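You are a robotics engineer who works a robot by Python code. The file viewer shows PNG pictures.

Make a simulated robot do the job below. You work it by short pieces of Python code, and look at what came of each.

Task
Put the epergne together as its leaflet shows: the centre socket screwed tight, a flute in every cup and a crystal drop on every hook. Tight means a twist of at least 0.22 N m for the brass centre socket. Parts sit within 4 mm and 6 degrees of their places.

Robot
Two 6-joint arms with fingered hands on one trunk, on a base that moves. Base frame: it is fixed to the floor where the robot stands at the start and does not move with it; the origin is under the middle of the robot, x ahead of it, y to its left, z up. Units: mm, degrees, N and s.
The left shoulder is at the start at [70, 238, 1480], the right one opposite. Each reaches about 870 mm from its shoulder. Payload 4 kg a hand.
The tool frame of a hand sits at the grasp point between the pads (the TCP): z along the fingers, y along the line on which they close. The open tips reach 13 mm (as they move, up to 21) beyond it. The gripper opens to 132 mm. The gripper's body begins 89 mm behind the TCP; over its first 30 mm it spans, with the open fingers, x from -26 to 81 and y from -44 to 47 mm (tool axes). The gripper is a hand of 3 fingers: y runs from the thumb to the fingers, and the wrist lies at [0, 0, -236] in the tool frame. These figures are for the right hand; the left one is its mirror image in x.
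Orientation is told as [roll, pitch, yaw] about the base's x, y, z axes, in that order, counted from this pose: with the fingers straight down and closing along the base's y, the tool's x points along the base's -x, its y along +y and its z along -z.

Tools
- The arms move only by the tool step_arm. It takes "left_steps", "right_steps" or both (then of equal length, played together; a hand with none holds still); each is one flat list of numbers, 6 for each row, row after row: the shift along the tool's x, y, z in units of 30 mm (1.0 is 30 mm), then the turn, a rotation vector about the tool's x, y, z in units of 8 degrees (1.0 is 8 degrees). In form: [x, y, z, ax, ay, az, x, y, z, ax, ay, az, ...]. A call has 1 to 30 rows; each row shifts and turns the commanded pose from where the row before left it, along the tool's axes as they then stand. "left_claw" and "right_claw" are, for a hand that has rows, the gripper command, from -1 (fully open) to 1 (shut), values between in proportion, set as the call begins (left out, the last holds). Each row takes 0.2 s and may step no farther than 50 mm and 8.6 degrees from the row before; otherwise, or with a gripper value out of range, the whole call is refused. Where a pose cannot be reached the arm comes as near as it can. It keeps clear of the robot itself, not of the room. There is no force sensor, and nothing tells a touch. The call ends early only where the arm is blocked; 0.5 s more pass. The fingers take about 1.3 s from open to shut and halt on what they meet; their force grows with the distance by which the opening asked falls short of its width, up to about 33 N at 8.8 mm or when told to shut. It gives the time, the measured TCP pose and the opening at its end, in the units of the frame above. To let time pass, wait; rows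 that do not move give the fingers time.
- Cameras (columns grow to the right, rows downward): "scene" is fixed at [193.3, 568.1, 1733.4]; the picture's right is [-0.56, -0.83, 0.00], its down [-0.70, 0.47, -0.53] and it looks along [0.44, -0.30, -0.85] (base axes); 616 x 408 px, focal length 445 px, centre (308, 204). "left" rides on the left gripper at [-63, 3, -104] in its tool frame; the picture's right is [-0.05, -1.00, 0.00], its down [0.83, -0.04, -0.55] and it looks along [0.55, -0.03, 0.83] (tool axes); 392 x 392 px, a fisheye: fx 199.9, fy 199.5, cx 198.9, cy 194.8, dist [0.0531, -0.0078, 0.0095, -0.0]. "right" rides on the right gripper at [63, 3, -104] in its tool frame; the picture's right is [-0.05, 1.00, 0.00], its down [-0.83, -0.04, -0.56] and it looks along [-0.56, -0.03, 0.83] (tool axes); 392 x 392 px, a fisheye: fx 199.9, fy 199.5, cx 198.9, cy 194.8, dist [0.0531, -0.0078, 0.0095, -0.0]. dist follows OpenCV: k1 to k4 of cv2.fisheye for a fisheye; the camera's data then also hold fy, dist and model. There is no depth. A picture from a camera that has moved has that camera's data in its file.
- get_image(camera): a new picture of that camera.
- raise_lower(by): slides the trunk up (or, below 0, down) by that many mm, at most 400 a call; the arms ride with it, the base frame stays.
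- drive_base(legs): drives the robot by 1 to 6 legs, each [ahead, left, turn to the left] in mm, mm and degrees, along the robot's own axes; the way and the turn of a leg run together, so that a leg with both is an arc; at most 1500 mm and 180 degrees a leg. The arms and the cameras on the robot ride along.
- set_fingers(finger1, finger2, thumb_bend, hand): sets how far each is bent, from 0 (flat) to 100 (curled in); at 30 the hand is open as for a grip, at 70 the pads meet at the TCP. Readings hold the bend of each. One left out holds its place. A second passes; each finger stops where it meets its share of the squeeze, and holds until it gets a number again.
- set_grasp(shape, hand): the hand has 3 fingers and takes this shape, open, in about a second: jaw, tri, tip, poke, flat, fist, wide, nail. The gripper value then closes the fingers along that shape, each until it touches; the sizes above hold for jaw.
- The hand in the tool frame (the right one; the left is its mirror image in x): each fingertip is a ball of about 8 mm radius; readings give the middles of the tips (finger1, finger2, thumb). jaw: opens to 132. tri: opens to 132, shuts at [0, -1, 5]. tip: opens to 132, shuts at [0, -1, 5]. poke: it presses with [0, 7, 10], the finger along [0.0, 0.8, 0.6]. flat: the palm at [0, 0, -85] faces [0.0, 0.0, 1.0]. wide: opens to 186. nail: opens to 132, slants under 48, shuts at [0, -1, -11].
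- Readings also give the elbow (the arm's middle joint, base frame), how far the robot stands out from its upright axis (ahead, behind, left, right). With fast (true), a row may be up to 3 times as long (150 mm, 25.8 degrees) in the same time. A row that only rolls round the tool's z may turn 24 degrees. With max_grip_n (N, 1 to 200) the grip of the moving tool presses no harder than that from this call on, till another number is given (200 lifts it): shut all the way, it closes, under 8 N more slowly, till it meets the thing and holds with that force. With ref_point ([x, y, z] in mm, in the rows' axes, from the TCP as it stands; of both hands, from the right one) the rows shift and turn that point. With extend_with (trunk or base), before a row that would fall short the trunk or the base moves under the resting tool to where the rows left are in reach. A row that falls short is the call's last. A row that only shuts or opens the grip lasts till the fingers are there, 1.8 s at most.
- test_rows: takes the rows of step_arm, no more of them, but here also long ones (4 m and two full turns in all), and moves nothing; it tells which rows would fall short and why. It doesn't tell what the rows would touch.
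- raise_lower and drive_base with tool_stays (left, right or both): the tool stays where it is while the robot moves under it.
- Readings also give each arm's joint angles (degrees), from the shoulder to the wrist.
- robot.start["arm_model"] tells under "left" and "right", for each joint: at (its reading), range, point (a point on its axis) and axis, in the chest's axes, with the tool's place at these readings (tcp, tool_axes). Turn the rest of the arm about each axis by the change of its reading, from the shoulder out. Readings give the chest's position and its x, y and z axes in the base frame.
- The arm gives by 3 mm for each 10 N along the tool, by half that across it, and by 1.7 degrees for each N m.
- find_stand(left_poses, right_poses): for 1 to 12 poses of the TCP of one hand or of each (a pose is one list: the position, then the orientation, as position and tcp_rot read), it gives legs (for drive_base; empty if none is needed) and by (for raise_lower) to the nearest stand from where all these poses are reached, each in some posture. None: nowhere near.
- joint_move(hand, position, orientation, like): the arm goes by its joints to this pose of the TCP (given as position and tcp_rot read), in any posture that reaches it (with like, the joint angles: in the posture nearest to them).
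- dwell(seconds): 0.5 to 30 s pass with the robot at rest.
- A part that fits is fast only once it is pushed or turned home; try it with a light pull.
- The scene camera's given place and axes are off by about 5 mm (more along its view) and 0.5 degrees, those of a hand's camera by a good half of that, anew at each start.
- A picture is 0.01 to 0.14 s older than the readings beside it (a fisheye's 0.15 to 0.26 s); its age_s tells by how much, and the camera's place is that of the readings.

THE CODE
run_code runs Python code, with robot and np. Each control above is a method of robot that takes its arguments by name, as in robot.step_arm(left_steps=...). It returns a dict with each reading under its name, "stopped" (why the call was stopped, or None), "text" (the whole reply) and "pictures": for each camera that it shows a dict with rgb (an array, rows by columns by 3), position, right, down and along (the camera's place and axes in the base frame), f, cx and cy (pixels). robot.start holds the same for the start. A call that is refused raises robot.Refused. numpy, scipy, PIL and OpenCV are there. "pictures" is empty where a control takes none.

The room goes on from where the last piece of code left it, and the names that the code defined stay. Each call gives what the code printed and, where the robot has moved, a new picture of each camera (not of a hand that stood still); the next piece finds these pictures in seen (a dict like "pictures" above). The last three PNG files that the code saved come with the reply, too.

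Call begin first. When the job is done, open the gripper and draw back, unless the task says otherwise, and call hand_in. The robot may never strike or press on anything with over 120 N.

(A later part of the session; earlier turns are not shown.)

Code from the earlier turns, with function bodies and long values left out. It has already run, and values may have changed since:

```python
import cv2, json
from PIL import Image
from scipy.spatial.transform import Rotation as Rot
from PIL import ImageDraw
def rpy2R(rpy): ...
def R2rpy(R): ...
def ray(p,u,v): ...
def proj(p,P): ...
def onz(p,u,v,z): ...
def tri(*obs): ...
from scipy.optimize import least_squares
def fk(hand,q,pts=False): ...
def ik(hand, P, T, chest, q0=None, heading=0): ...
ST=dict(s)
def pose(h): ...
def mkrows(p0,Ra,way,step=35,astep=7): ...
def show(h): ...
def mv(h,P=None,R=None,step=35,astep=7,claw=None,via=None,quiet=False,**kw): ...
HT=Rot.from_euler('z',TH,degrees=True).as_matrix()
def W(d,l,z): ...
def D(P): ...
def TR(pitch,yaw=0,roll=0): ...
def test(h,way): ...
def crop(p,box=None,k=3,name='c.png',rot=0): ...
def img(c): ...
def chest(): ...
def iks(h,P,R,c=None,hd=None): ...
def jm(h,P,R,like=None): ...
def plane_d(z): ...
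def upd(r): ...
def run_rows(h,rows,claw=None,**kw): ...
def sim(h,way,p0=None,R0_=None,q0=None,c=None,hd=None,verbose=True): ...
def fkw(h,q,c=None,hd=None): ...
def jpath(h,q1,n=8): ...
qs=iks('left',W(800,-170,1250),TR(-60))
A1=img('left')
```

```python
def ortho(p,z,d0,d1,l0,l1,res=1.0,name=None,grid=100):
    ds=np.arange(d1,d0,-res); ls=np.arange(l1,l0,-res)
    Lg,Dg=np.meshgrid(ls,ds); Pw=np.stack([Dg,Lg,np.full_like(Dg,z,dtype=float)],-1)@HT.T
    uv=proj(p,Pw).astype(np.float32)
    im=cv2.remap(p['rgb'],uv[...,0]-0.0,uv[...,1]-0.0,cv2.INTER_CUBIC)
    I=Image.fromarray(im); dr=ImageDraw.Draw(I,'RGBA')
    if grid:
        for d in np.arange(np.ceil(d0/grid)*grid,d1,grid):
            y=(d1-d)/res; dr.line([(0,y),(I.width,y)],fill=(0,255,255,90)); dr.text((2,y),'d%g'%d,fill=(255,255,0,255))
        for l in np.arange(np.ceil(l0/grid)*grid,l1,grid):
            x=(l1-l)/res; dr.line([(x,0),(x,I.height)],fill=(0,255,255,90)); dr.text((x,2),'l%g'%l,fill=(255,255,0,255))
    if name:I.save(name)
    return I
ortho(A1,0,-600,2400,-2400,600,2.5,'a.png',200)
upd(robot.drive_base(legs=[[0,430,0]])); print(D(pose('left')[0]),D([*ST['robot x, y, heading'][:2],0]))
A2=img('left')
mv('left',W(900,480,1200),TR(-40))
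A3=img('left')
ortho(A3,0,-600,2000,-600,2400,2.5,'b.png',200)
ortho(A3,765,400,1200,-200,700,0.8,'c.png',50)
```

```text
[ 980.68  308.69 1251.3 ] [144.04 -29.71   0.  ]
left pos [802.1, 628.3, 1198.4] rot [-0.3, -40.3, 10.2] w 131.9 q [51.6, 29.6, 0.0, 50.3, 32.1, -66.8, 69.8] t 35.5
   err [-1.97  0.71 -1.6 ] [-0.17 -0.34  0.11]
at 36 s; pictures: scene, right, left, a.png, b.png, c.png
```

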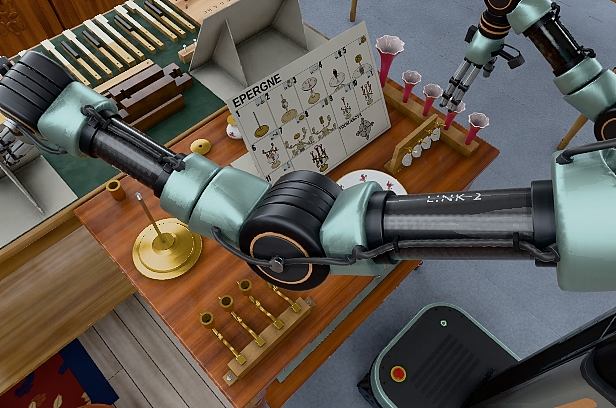

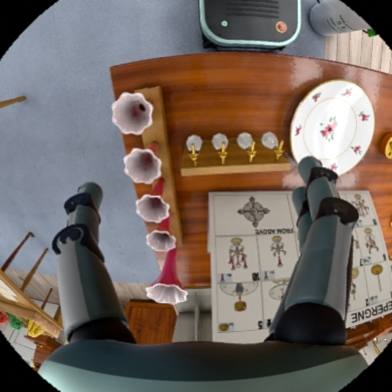

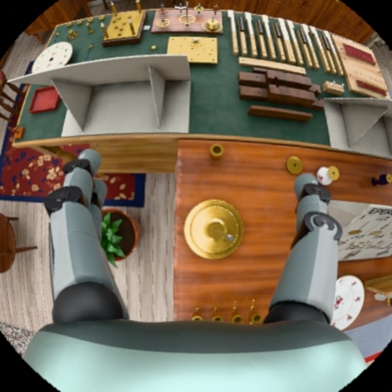

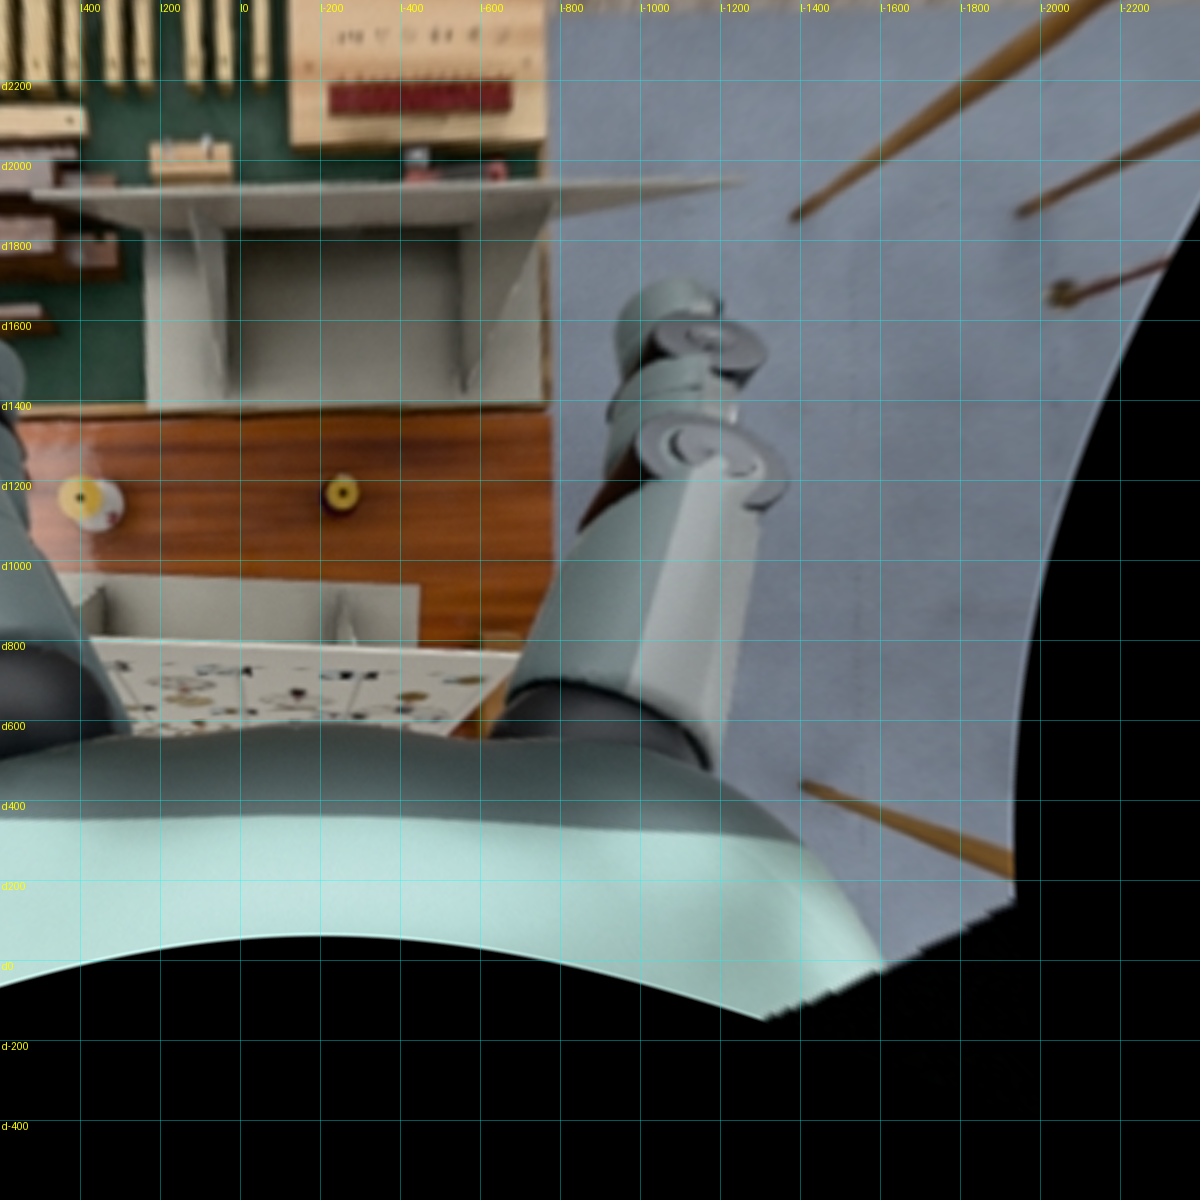

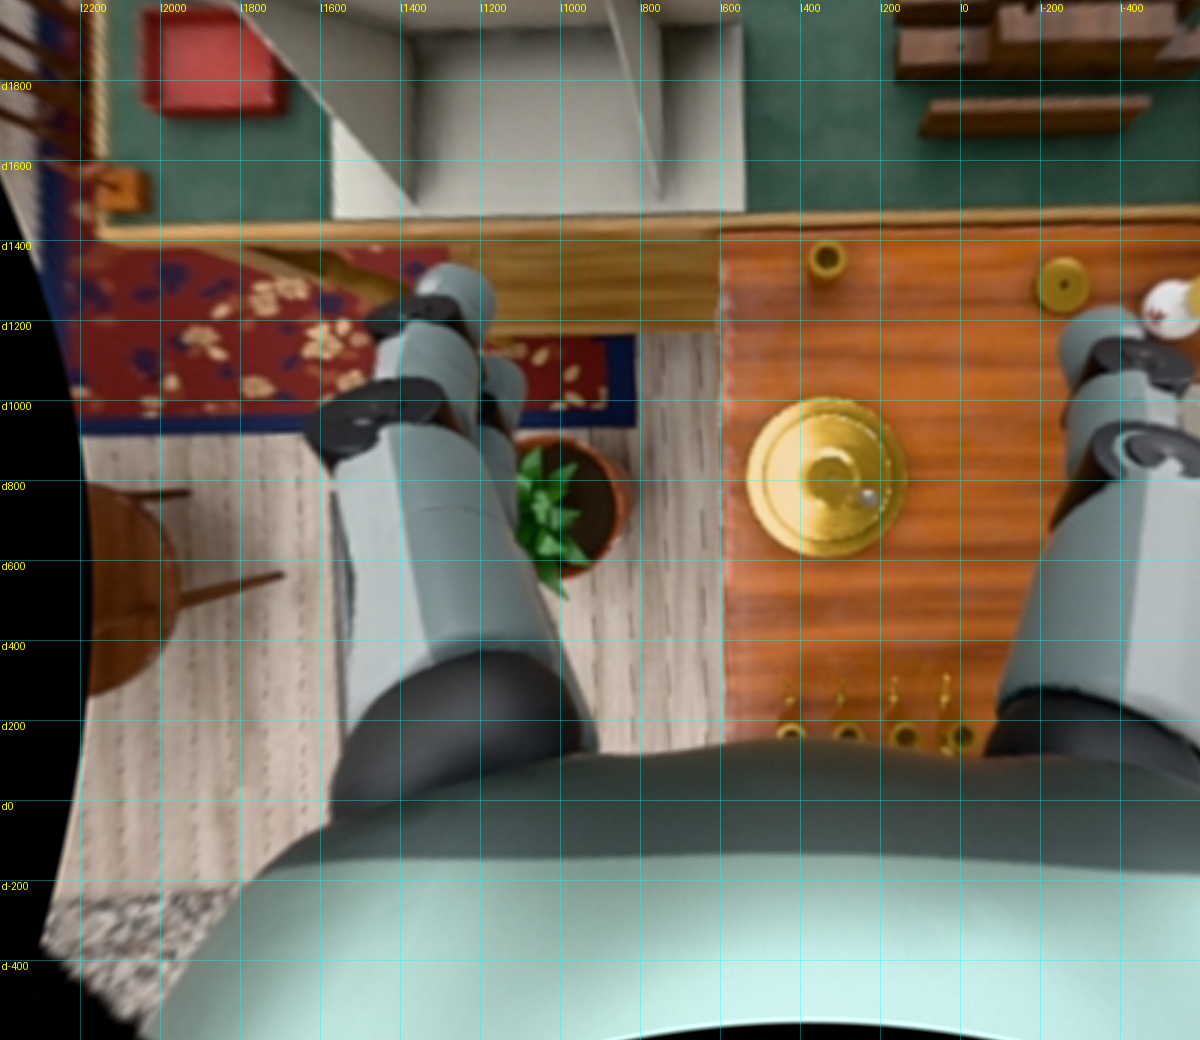

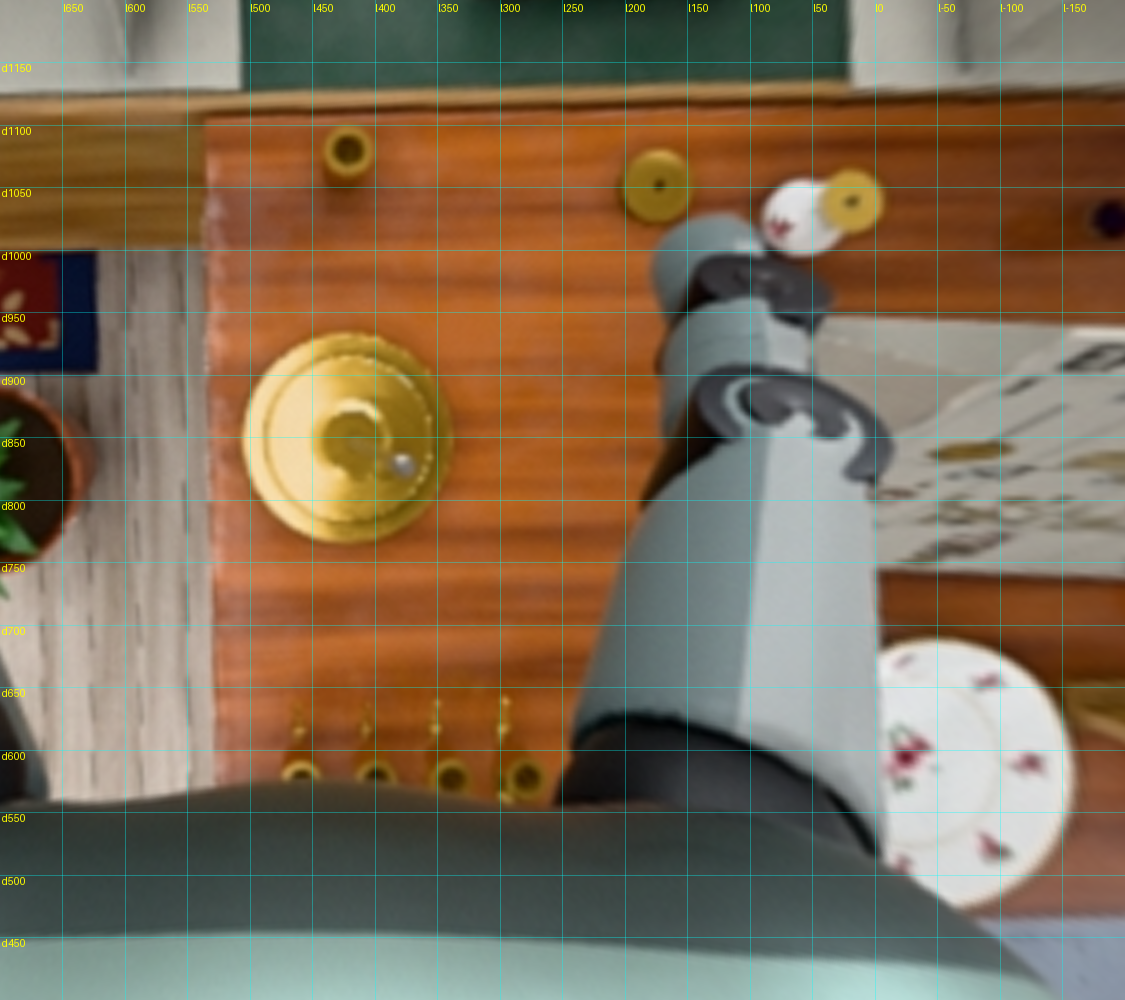

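```python
def snap(h):
    r=robot.get_image(camera=h); upd(r); p=dict(r['pictures'][h]); p['P'],p['R']=pose(h); p['tips']=np.array(ST[h+'_fingertips']); p['h']=h; return p
CALL=[]
mv('left',W(700,330,1120),TR(-30),quiet=True); 
sim('left',[(W(620,280,1000),TR(0))]);
mv('left',W(620,280,1000),TR(0))
r=robot.get_image(camera='left'); print(r.keys())
for yaw,pos in [(0,(620,280,1000)),(45,(640,300,970)),(-45,(620,260,980)),(-90,(600,280,950)),(-135,(620,300,1000)),(-180,(600,260,960)),(-225,(600,300,980))]:
    p,Rm=pose('left'); 
    mv('left',W(*pos),TR(0,yaw),quiet=True); robot.dwell(seconds=0.6); CALL.append(snap('left'))
show('left')
Image.fromarray(np.vstack([np.hstack([c['rgb'] for c in CALL[:4]]),np.hstack([c['rgb'] for c in CALL[3:7]])])).save('a.png')
```

```text
sim: max err 0.0 min|q5| 92 max dq 4 
  min [  10.35   11.83    0.     94.1    12.08 -106.08   90.58] 
  max [ 11.97  25.7    0.   108.1   24.73 -92.11  97.57] 
  end [  11.97   11.83    0.     94.1    12.08 -106.08   90.58]
left pos [562.6, 380.3, 999.4] rot [0.1, 0.0, 9.5] w 131.9 q [11.1, 12.1, 0.0, 95.3, 12.2, -106.1, 90.5] t 39.3
   err [-0.03 -2.13 -0.6 ] [ 0.1   0.02 -0.4 ]
dict_keys(['stopped', 'text', 'taken', 'pictures'])
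left pos [539.6, 398.2, 978.3] rot [0.0, -0.2, 144.6] w 131.9 q [7.4, 15.7, 0.0, 95.3, 15.8, -102.6, -134.0] t 55.4
at 56 s; pictures: scene, left, a.png
```

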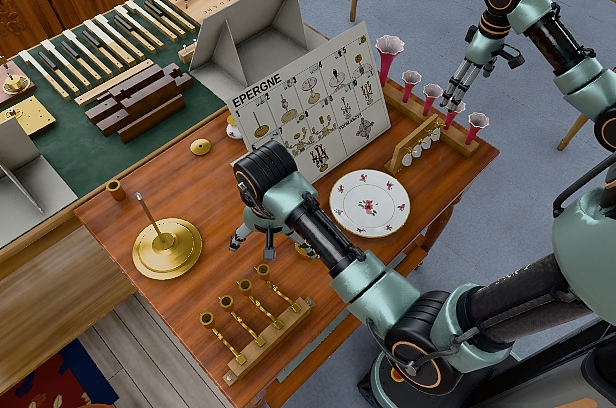

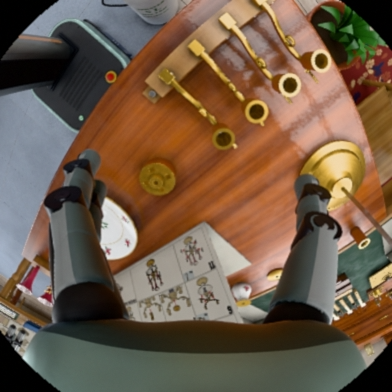

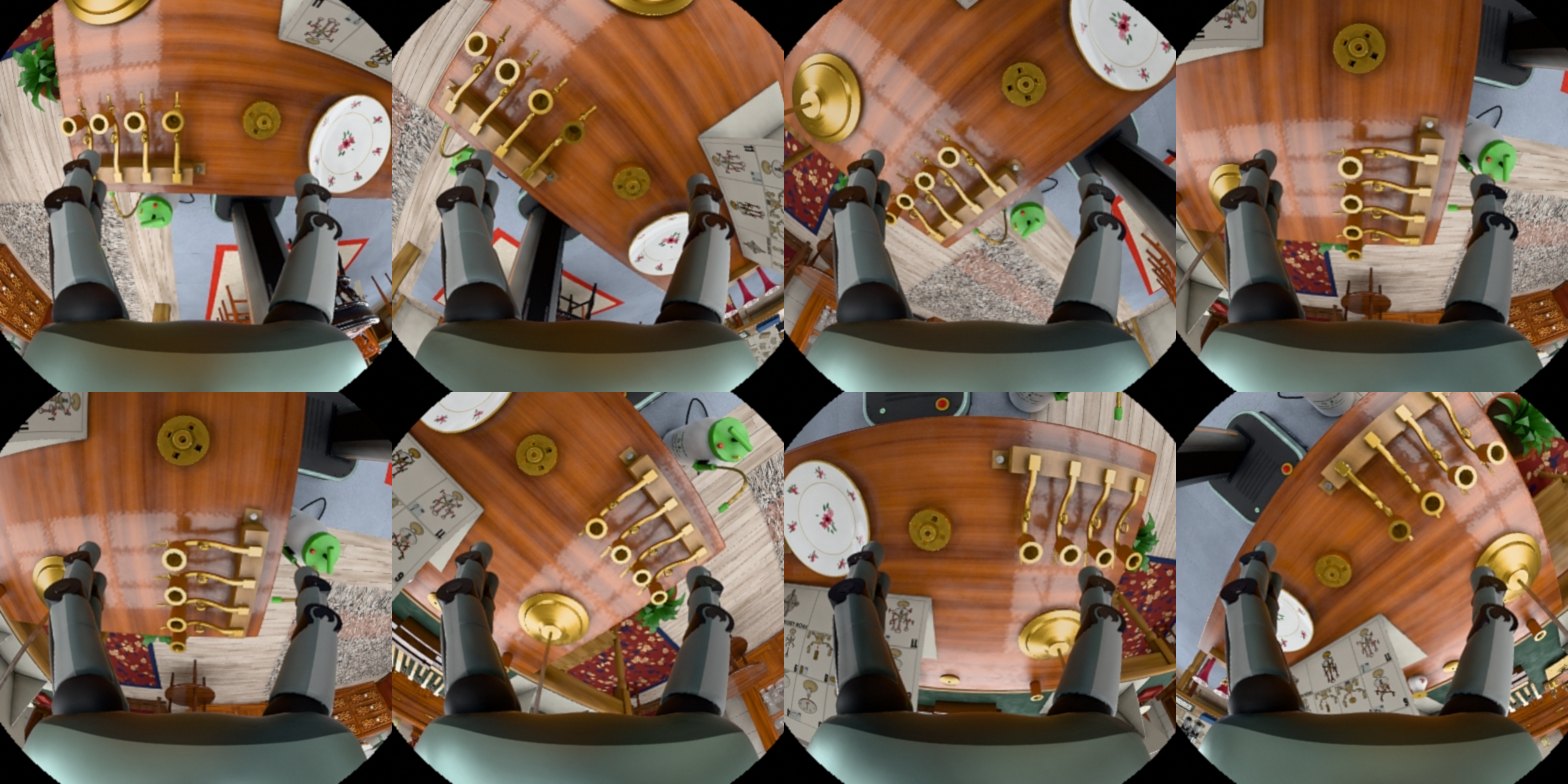

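```python
for (pit,yaw,roll),pos in [((0,-180,0),(620,200,930)),((20,-180,0),(660,170,950)),((30,-200,0),(640,180,1000)),((15,-225,0),(620,220,930))]:
    try:
        mv('left',W(*pos),TR(pit,yaw,roll),quiet=True)
    except RuntimeError as e: print(e); continue
    robot.dwell(seconds=0.6); CALL.append(snap('left')); show('left')
def handmask(h):
    m=np.full((392,392),255,np.uint8)
    cv2.fillPoly(m,[np.array([(0,392),(0,330),(45,310),(35,195),(60,150),(100,142),(115,190),(112,230),(135,312),(265,312),(292,220),(288,175),(310,166),(338,185),(348,230),(340,315),(392,330),(392,392)])],0)
    if h=='right': m=np.ascontiguousarray(m[:,::-1]); m=np.roll(m,(4,4),(0,1))
    c=np.zeros_like(m);cv2.circle(c,(197,195),215,255,-1); return m&c
sift=cv2.SIFT_create(contrastThreshold=0.02)
def feats(p):
    g=cv2.cvtColor(p['rgb'],cv2.COLOR_RGB2GRAY); g=cv2.resize(g,None,fx=2,fy=2,interpolation=cv2.INTER_CUBIC)
    m=cv2.resize(handmask(p['h']),None,fx=2,fy=2,interpolation=cv2.INTER_NEAREST)
    k,d=sift.detectAndCompute(g,m)
    uv=np.array([x.pt for x in k]); uv=(uv-0.25+0.5)/2-0.5
    return uv,d
def camrays(p,uv):
    x=(uv[:,0]-p['cx'])/p['f']; y=(uv[:,1]-p['cy'])/p['fy']; td=np.hypot(x,y); k=p['dist']; t=td.copy()
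    for _ in range(10):
        t=t-(t*(1+k[0]*t**2+k[1]*t**4+k[2]*t**6+k[3]*t**8)-td)/(1+3*k[0]*t**2+5*k[1]*t**4+7*k[2]*t**6+9*k[3]*t**8)
    sc=np.sin(t)/np.maximum(td,1e-9); return np.stack([x*sc,y*sc,np.cos(t)],-1)
def CM(p): return np.stack([p['right'],p['down'],p['along']],1)
def pairmatch(C):
    F=[feats(p) for p in C]; M=[]
    for i in range(len(C)):
        for j in range(i+1,len(C)):
            ms=cv2.BFMatcher().knnMatch(F[i][1],F[j][1],k=2)
            g=[(a.queryIdx,a.trainIdx) for a,b in ms if a.distance<0.75*b.distance]
            if not g: continue
            g=np.array(g); ri=camrays(C[i],F[i][0][g[:,0]]); rj=camrays(C[j],F[j][0][g[:,1]])
            a=ri@CM(C[i]).T; b=rj@CM(C[j]).T; t=C[j]['position']-C[i]['position']
            n=np.cross(t,a); n/=np.linalg.norm(n,axis=1)[:,None]; e=np.abs((n*b).sum(1))
            for k in np.where(e<0.05)[0]: M.append((i,j,ri[k],rj[k]))
    return M
def calib(C,M):
    I=np.array([m[0] for m in M]);J=np.array([m[1] for m in M]);RI=np.array([m[2] for m in M]);RJ=np.array([m[3] for m in M])
    CMs=np.array([CM(p) for p in C]);Ps=np.array([p['position'] for p in C])
    def res(x):
        dR=Rot.from_rotvec(np.radians(x[3:6])).as_matrix()
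        Cm=CMs@dR; Pp=Ps+CMs@x[:3]
        a=np.einsum('nij,nj->ni',Cm[I],RI);b=np.einsum('nij,nj->ni',Cm[J],RJ);t=Pp[J]-Pp[I];t/=np.linalg.norm(t,axis=1)[:,None]
        na=np.cross(t,a);nb=np.cross(t,b)
        return 200*(na*b).sum(1)/np.sqrt((na**2).sum(1)+(nb**2).sum(1))
    r=least_squares(res,np.zeros(6),loss='cauchy',f_scale=0.4)
    cov=np.linalg.inv(r.jac.T@r.jac)*0.4**2
    print(len(M),'med before',np.median(np.abs(res(np.zeros(6)))),'after',np.median(np.abs(r.fun)),'x',r.x,'sd',np.sqrt(np.diag(cov)))
    return r.x,res
ML=pairmatch(CALL); xL,resL=calib(CALL,ML)
for p in CALL[:4]: print(p['R'].T@(p['position']-p['P']),(p['R'].T@CM(p)).round(4).ravel().tolist())
```

```text
left pos [577.0, 303.7, 928.8] rot [0.0, 0.1, -170.0] w 131.9 q [10.2, -1.8, 0.0, 85.0, -1.8, -95.0, -89.8] t 57.9
left pos [620.6, 280.2, 951.4] rot [-0.2, 20.0, -170.1] w 131.9 q [2.8, -7.5, 0.0, 94.8, -7.6, -77.5, -90.7] t 59.7
left pos [599.6, 287.7, 999.6] rot [0.1, 29.9, 170.0] w 131.9 q [-5.5, 2.4, 0.0, 109.8, 12.3, -76.0, -109.3] t 61.6
left pos [573.5, 325.0, 930.6] rot [0.3, 15.2, 144.7] w 131.9 q [2.6, 9.2, 0.0, 92.1, 20.1, -84.1, -135.1] t 63.5
4261 med before 0.5892972357524914 after 0.23476657365493434 x [ 0.22  5.54 -5.65  0.03 -0.28  0.11] sd [0.08 0.17 0.11 0.02 0.02 0.03]
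[ -60.96    2.3  -103.43] [-0.0521, 0.8309, 0.5539, -0.9986, -0.0423, -0.0305, -0.0019, -0.5548, 0.832]
[ -62.45    3.02 -104.5 ] [-0.0524, 0.8317, 0.5529, -0.9986, -0.0436, -0.029, 0.0, -0.5536, 0.8329]
[ -62.67    2.49 -103.88] [-0.0557, 0.8311, 0.5532, -0.9985, -0.0458, -0.0315, -0.0009, -0.5542, 0.8324]
[ -62.12    3.45 -103.93] [-0.0561, 0.8319, 0.5522, -0.9984, -0.0471, -0.0304, 0.0008, -0.553, 0.8331]
at 64 s; pictures: scene, left
```

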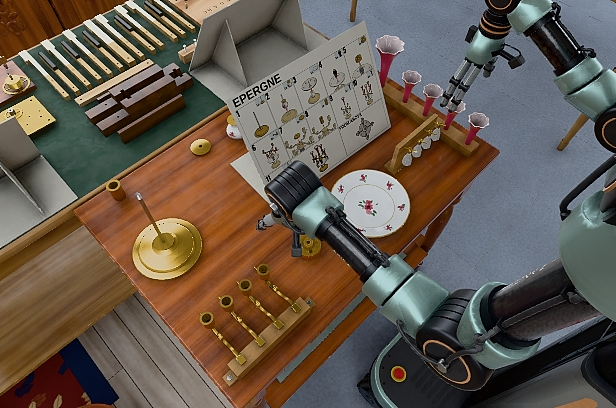

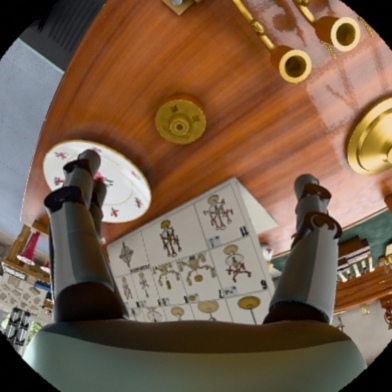

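```python
def snap(h,wait=0.5):
    if wait: upd(robot.dwell(seconds=wait))
    r=robot.get_image(camera=h); p=dict(r['pictures'][h]); p['P'],p['R']=pose(h); p['tips']=np.array(ST[h+'_fingertips']); p['h']=h; return p
mv('left',W(640,195,850),TR(0,-180),via=[(W(640,195,930),TR(0,-180))])
H1=snap('left'); CALL.append(H1); p=H1
print(p['R'].T@(p['position']-p['P']),(p['R'].T@CM(p)).round(4).ravel().tolist())
crop(H1,None,3.5,'a.png')
mv('left',W(640,195,950),TR(0,-180),quiet=True)
mv('left',W(590,300,930),TR(0,-90),quiet=True)
mv('left',W(570,235,850),TR(0,-90),via=[(W(570,235,930),TR(0,-90))])
H2=snap('left'); CALL.append(H2); p=H2
print(p['R'].T@(p['position']-p['P']),(p['R'].T@CM(p)).round(4).ravel().tolist())
crop(H2,None,3.5,'b.png')
```

```text
left pos [596.2, 301.3, 849.1] rot [0.0, 0.4, -169.9] w 131.9 q [16.1, -2.1, 0.0, 62.5, -2.2, -78.1, -88.9] t 66.6
   err [-0.74 -0.83 -0.9 ] [ 0.07 -0.39  0.2 ]
[ -62.23    4.43 -103.64] [-0.0519, 0.8309, 0.554, -0.9987, -0.0416, -0.0311, -0.0029, -0.5548, 0.832]
left pos [522.0, 328.6, 848.6] rot [0.2, -0.1, -80.2] w 131.9 q [2.8, 3.3, 0.0, 79.3, 3.4, -81.8, -0.9] t 72.9
   err [ 0.89 -0.9  -1.4 ] [-0.06 -0.21 -0.1 ]
[ -62.3     3.95 -104.98] [-0.0507, 0.8303, 0.5551, -0.9987, -0.0418, -0.0287, -0.0007, -0.5559, 0.8313]
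at 73 s; pictures: scene, left, a.png, b.png
```

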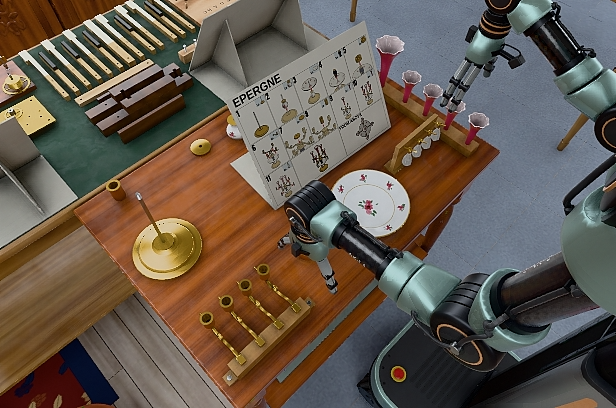

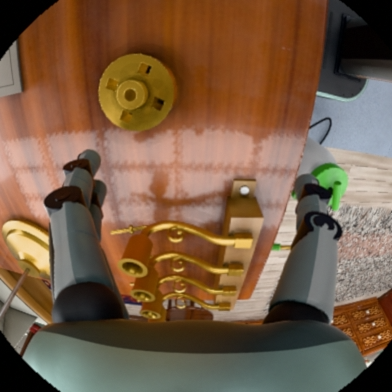

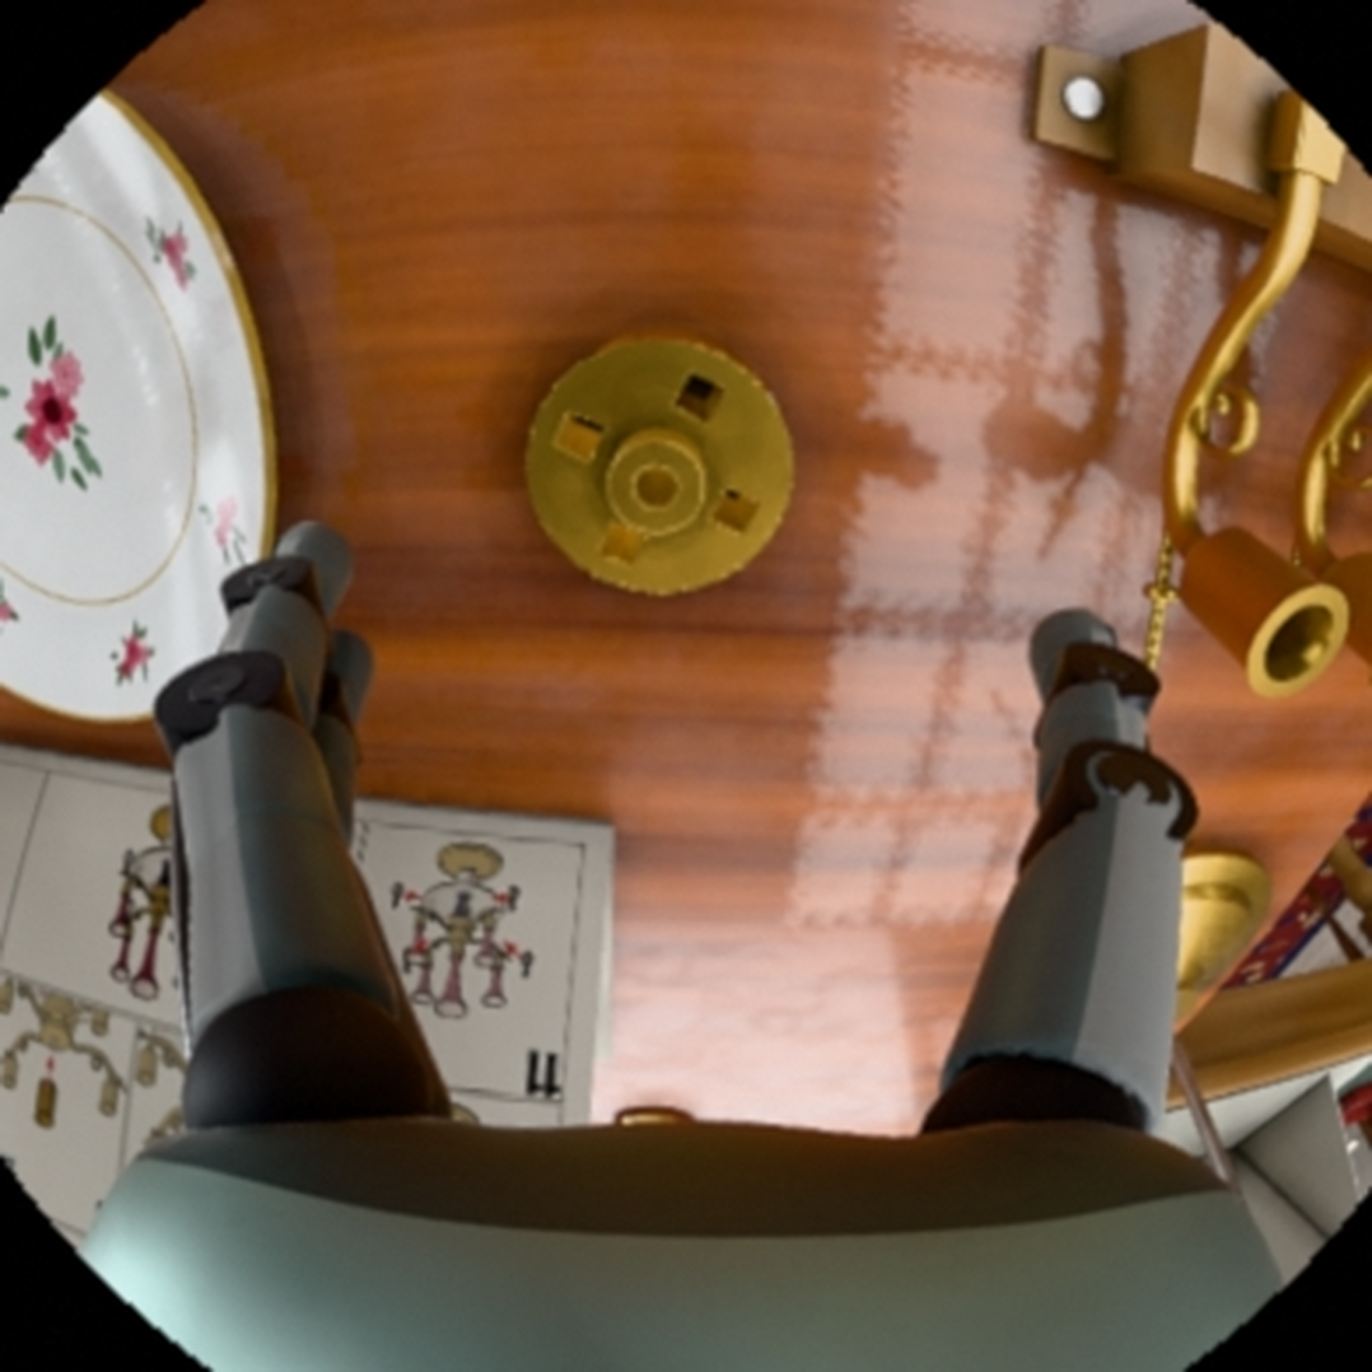

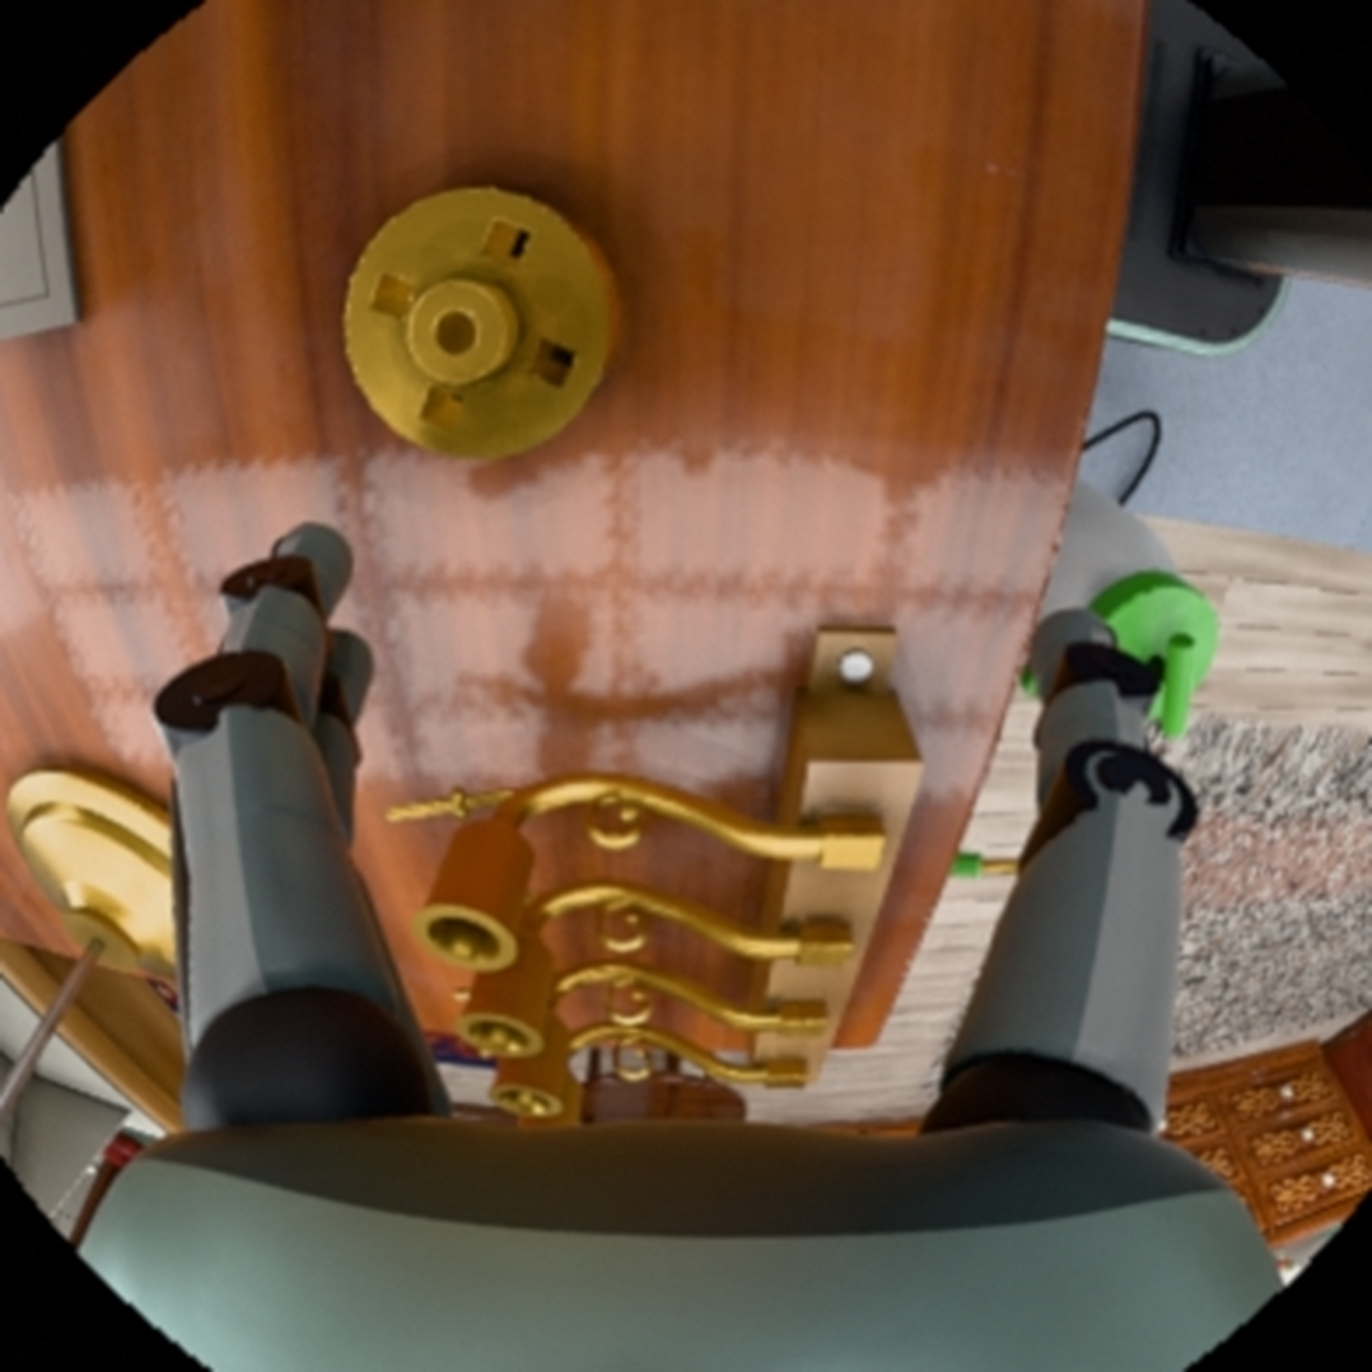

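```python
mv('left',W(570,235,960),TR(0,-90),quiet=True)
mv('left',W(620,230,980),TR(0,0),quiet=True)
for (pit,yaw,roll),pos in [((-35,0,0),(680,230,950)),((-45,-25,0),(660,130,900)),((-50,-35,0),(620,100,860))]:
    Q,E=sim('left',[(W(*pos),TR(pit,yaw,roll))])
    if E.max()>1 or np.abs(Q[:,5]).min()<10: print('skip');continue
    try: mv('left',W(*pos),TR(pit,yaw,roll),quiet=True)
    except RuntimeError as e: print(e); continue
    CALL.append(snap('left')); show('left')
crop(CALL[-1],None,3.5,'a.png')
```

```text
sim: max err 0.0 min|q5| 58 max dq 9 
  min [ -3.32   3.07   0.    94.91   2.97 -97.94  90.08] 
  max [  8.51   3.37   0.    98.     3.33 -58.01  90.3 ] 
  end [ -3.32   3.34   0.    96.24   3.33 -58.01  90.08]
left pos [629.7, 342.6, 949.7] rot [0.2, -35.0, 9.6] w 131.9 q [-3.5, 3.4, 0.0, 96.8, 3.1, -58.2, 90.2] t 80.0
sim: max err 0.0 min|q5| 40 max dq 10 
  min [ -7.39  -1.69   0.    86.34   6.16 -53.62  49.76] 
  max [ -4.94   1.99   0.    95.23  26.05 -40.32  83.47] 
  end [ -7.39  -1.69   0.    86.34  26.05 -40.32  49.76]
left pos [628.3, 242.8, 901.0] rot [0.2, -45.2, -14.9] w 131.9 q [-7.6, -1.6, 0.0, 86.8, 25.8, -39.9, 50.3] t 81.8
sim: max err 0.0 min|q5| 35 max dq 11 
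  min [ -9.75  -1.28   0.    77.54  33.36 -37.41  20.49] 
  max [ -8.52  -0.9    0.    83.75  49.83 -34.67  41.04] 
  end [ -9.75  -0.9    0.    77.54  49.83 -34.67  20.49]
left pos [593.4, 203.7, 859.2] rot [-0.1, -49.9, -25.4] w 131.9 q [-9.9, -0.9, 0.0, 78.1, 49.4, -35.1, 20.8] t 83.1
at 83 s; pictures: scene, left, a.png
```

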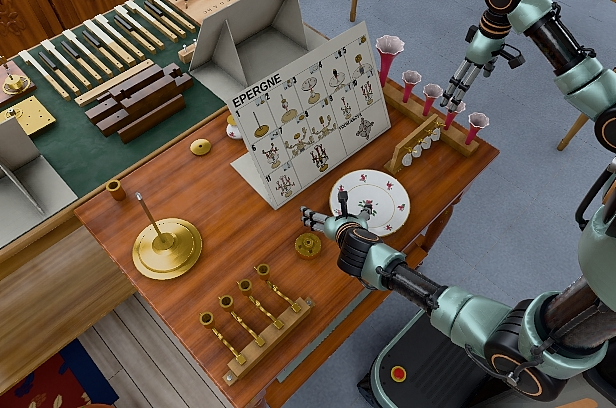

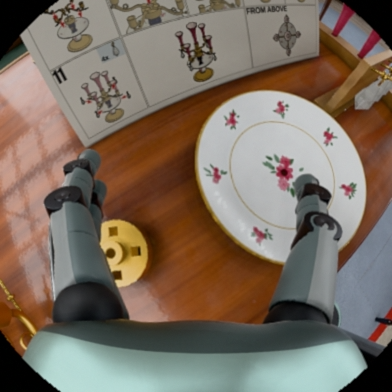

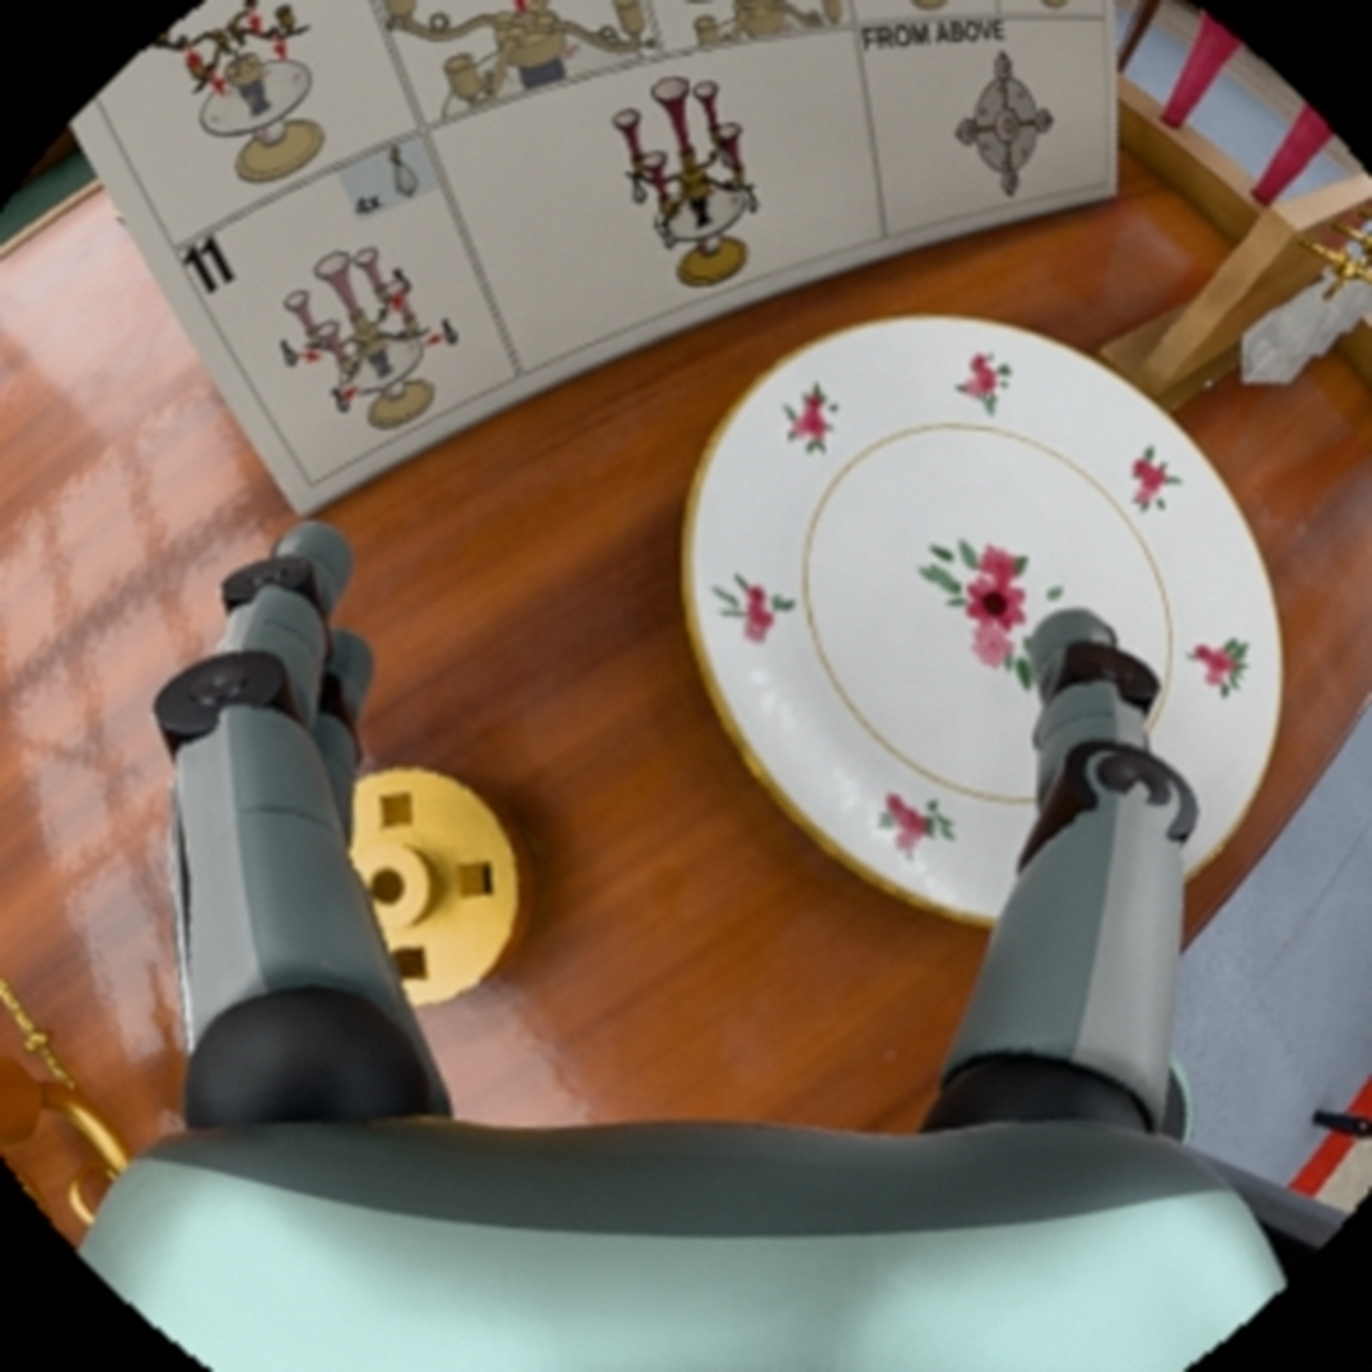

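```python
from scipy.sparse import lil_matrix
def tracks(C,x0=np.zeros(6),thr=0.012):
    F=[feats(p) for p in C]; RY=[camrays(p,f[0]) for p,f in zip(C,F)]
    dR=Rot.from_rotvec(np.radians(x0[3:])).as_matrix()
    Wd=[r@(CM(p)@dR).T for r,p in zip(RY,C)]; Po=[p['position']+CM(p)@x0[:3] for p in C]
    par={}
    def find(a):
        while par.setdefault(a,a)!=a: par[a]=par[par[a]]; a=par[a]
        return a
    for i in range(len(C)):
        for j in range(i+1,len(C)):
            ms=cv2.BFMatcher().knnMatch(F[i][1],F[j][1],k=2)
            for a,b in ms:
                if a.distance<0.75*b.distance:
                    u=Wd[i][a.queryIdx];v=Wd[j][a.trainIdx];n=np.cross(Po[j]-Po[i],u);n/=np.linalg.norm(n)
                    if abs(n@v)<thr*2: par[find((i,a.queryIdx))]=find((j,a.trainIdx))
    G={}
    for k in list(par): G.setdefault(find(k),[]).append(k)
    T=[]
    for g in G.values():
        vs=[a for a,b in g]
        if len(set(vs))!=len(vs) or len(vs)<3: continue
        A=np.zeros((3,3));b=np.zeros(3)
        for i,k in g: M=np.eye(3)-np.outer(Wd[i][k],Wd[i][k]);A+=M;b+=M@Po[i]
        X=np.linalg.solve(A+1e-9*np.eye(3),b)
        e=[np.linalg.norm((X-Po[i])/np.linalg.norm(X-Po[i])-Wd[i][k]) for i,k in g]
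        if max(e)<thr*1.5 and np.linalg.norm(X-Po[g[0][0]])<3000: T.append((X,[(i,RY[i][k]) for i,k in g]))
    return T
def BA(C,T,x0,sp=0.6,sr=0.12,base=None):
    n=len(C);m=len(T)
    I=np.array([i for X,o in T for i,r in o]);J=np.array([j for j,(X,o) in enumerate(T) for _ in o]);RY=np.array([r for X,o in T for i,r in o])
    CMs=np.array([CM(p) for p in C]) if base is None else base[1];Ps=np.array([p['position'] for p in C]) if base is None else base[0]
    e1=np.cross(RY,[0,1,0.01]);e1/=np.linalg.norm(e1,axis=1)[:,None];e2=np.cross(RY,e1)
    def poses(x):
        v=x[6:6+6*n].reshape(n,6)
        Cm=CMs@Rot.from_rotvec(np.radians(v[:,3:])).as_matrix()@Rot.from_rotvec(np.radians(x[3:6])).as_matrix()
        Pp=Ps+CMs@x[:3]+v[:,:3]; return Pp,Cm,v
    def res(x):
        Pp,Cm,v=poses(x);X=x[6+6*n:].reshape(m,3)
        q=np.einsum('nji,nj->ni',Cm[I],X[J]-Pp[I]);q/=np.linalg.norm(q,axis=1)[:,None]
        r=np.stack([(q*e1).sum(1),(q*e2).sum(1)],1)*200/0.3
        nr=np.linalg.norm(r,axis=1,keepdims=True); r=r*np.sqrt(np.log1p(nr**2/2)*2/np.maximum(nr**2,1e-12))
        return np.r_[r.ravel(),(v/np.array([sp]*3+[sr]*3)).ravel()]
    S=lil_matrix((2*len(I)+6*n,6+6*n+3*m),dtype=int)
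    for k,(i,j) in enumerate(zip(I,J)):
        S[2*k:2*k+2,:6]=1;S[2*k:2*k+2,6+6*i:12+6*i]=1;S[2*k:2*k+2,6+6*n+3*j:9+6*n+3*j]=1
    for k in range(6*n):S[2*len(I)+k,6+k]=1
    x=np.r_[x0,np.zeros(6*n),np.array([X for X,o in T]).ravel()]
    from scipy.optimize._numdiff import approx_derivative,group_columns
    import scipy.sparse as sp_, scipy.sparse.linalg as sla
    S=S.tocsr();gr=group_columns(S);lam=1e-4
    for it in range(40):
        f=res(x);Jm=approx_derivative(res,x,sparsity=(S,gr),abs_step=1e-4,method='2-point')
        H=(Jm.T@Jm).tocsc();g=Jm.T@f
        while True:
            dx=sla.spsolve(H+lam*sp_.diags(H.diagonal()+1e-6),-g)
            if (res(x+dx)**2).sum()<=(f**2).sum() or lam>1e3:break
            lam*=10
        x=x+dx;lam=max(lam/10,1e-9)
        if (f**2).sum()-(res(x)**2).sum()<0.02:break
    lu=sla.splu((H+1e-9*sp_.eye(H.shape[0])).tocsc()); sd=[np.sqrt(lu.solve(np.eye(1,H.shape[0],k)[0])[k]) for k in range(6)]
    Pp,Cm,v=poses(x)
    print('tracks',m,'obs',len(I),'x',x[:6],'sd',np.array(sd),'view rms',v.std(0),'cost',(res(x)**2).mean())
    return x[:6],Pp,Cm,v
TL=tracks(CALL,xL); xL2,PpL,CmL,vL=BA(CALL,TL,xL)
print(vL)
offs=np.array([p['R'].T@(a-p['P']) for p,a in zip(CALL,PpL)]); print('cam in tool (BA vs TCP reading)',offs.mean(0),offs.std(0))
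offs=np.array([p['R'].T@(p['position']-p['P']) for p in CALL]); print('cam data vs TCP',offs.mean(0),offs.std(0))
rr=Rot.from_matrix([p['R'].T@c for p,c in zip(CALL,CmL)]); print(np.degrees((rr.mean().inv()*rr).as_rotvec()).std(0))
rr=Rot.from_matrix([p['R'].T@CM(p) for p in CALL]); print(np.degrees((rr.mean().inv()*rr).as_rotvec()).std(0), rr.mean().as_matrix().T.round(4).tolist())
```

```text
tracks 758 obs 3209 x [ 0.55  2.34 -3.5   0.04 -0.32  0.09] sd [0.2  0.35 0.58 0.04 0.06 0.09] view rms [0.58 0.49 0.48 0.07 0.05 0.05] cost 0.33632570200606915
[[-0.27  0.47  0.03 -0.   -0.04 -0.06]
 [-0.1  -1.   -0.37 -0.01  0.    0.05]
 [ 0.31 -0.52 -0.01 -0.13  0.01  0.  ]
 [ 0.1  -0.31  0.27 -0.09  0.07 -0.03]
 [-0.44  0.64  0.37 -0.06  0.1   0.03]
 [ 0.59  0.55  0.75 -0.04 -0.01  0.02]
 [-0.19 -0.35 -0.3   0.   -0.01  0.03]
 [ 0.19  0.76  0.58 -0.04  0.01  0.03]
 [ 0.8  -0.36 -0.51 -0.03 -0.05  0.08]
 [-0.32  0.28 -0.46  0.05 -0.08  0.01]
 [-1.43 -0.25  0.53 -0.01 -0.03 -0.08]
 [-0.21  0.09  0.56  0.06 -0.08  0.02]
 [-0.07 -0.52 -0.22  0.06 -0.   -0.1 ]
 [ 0.8   0.43 -0.43 -0.02  0.07 -0.04]
 [-0.62  0.21  0.22  0.11  0.01 -0.03]
 [ 0.87 -0.07 -0.97  0.15  0.    0.08]]
cam in tool (BA vs TCP reading) [ -62.68    3.01 -108.26] [0.93 0.71 0.48]
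cam data vs TCP [ -62.66    3.56 -104.05] [1.09 0.8  0.8 ]
[0.07 0.07 0.09]
[0.07 0.08 0.09] [[-0.053, -0.9986, -0.0002], [0.8308, -0.044, -0.5548], [0.554, -0.0295, 0.832]]
at 83 s; pictures: none, as the robot has not moved
```

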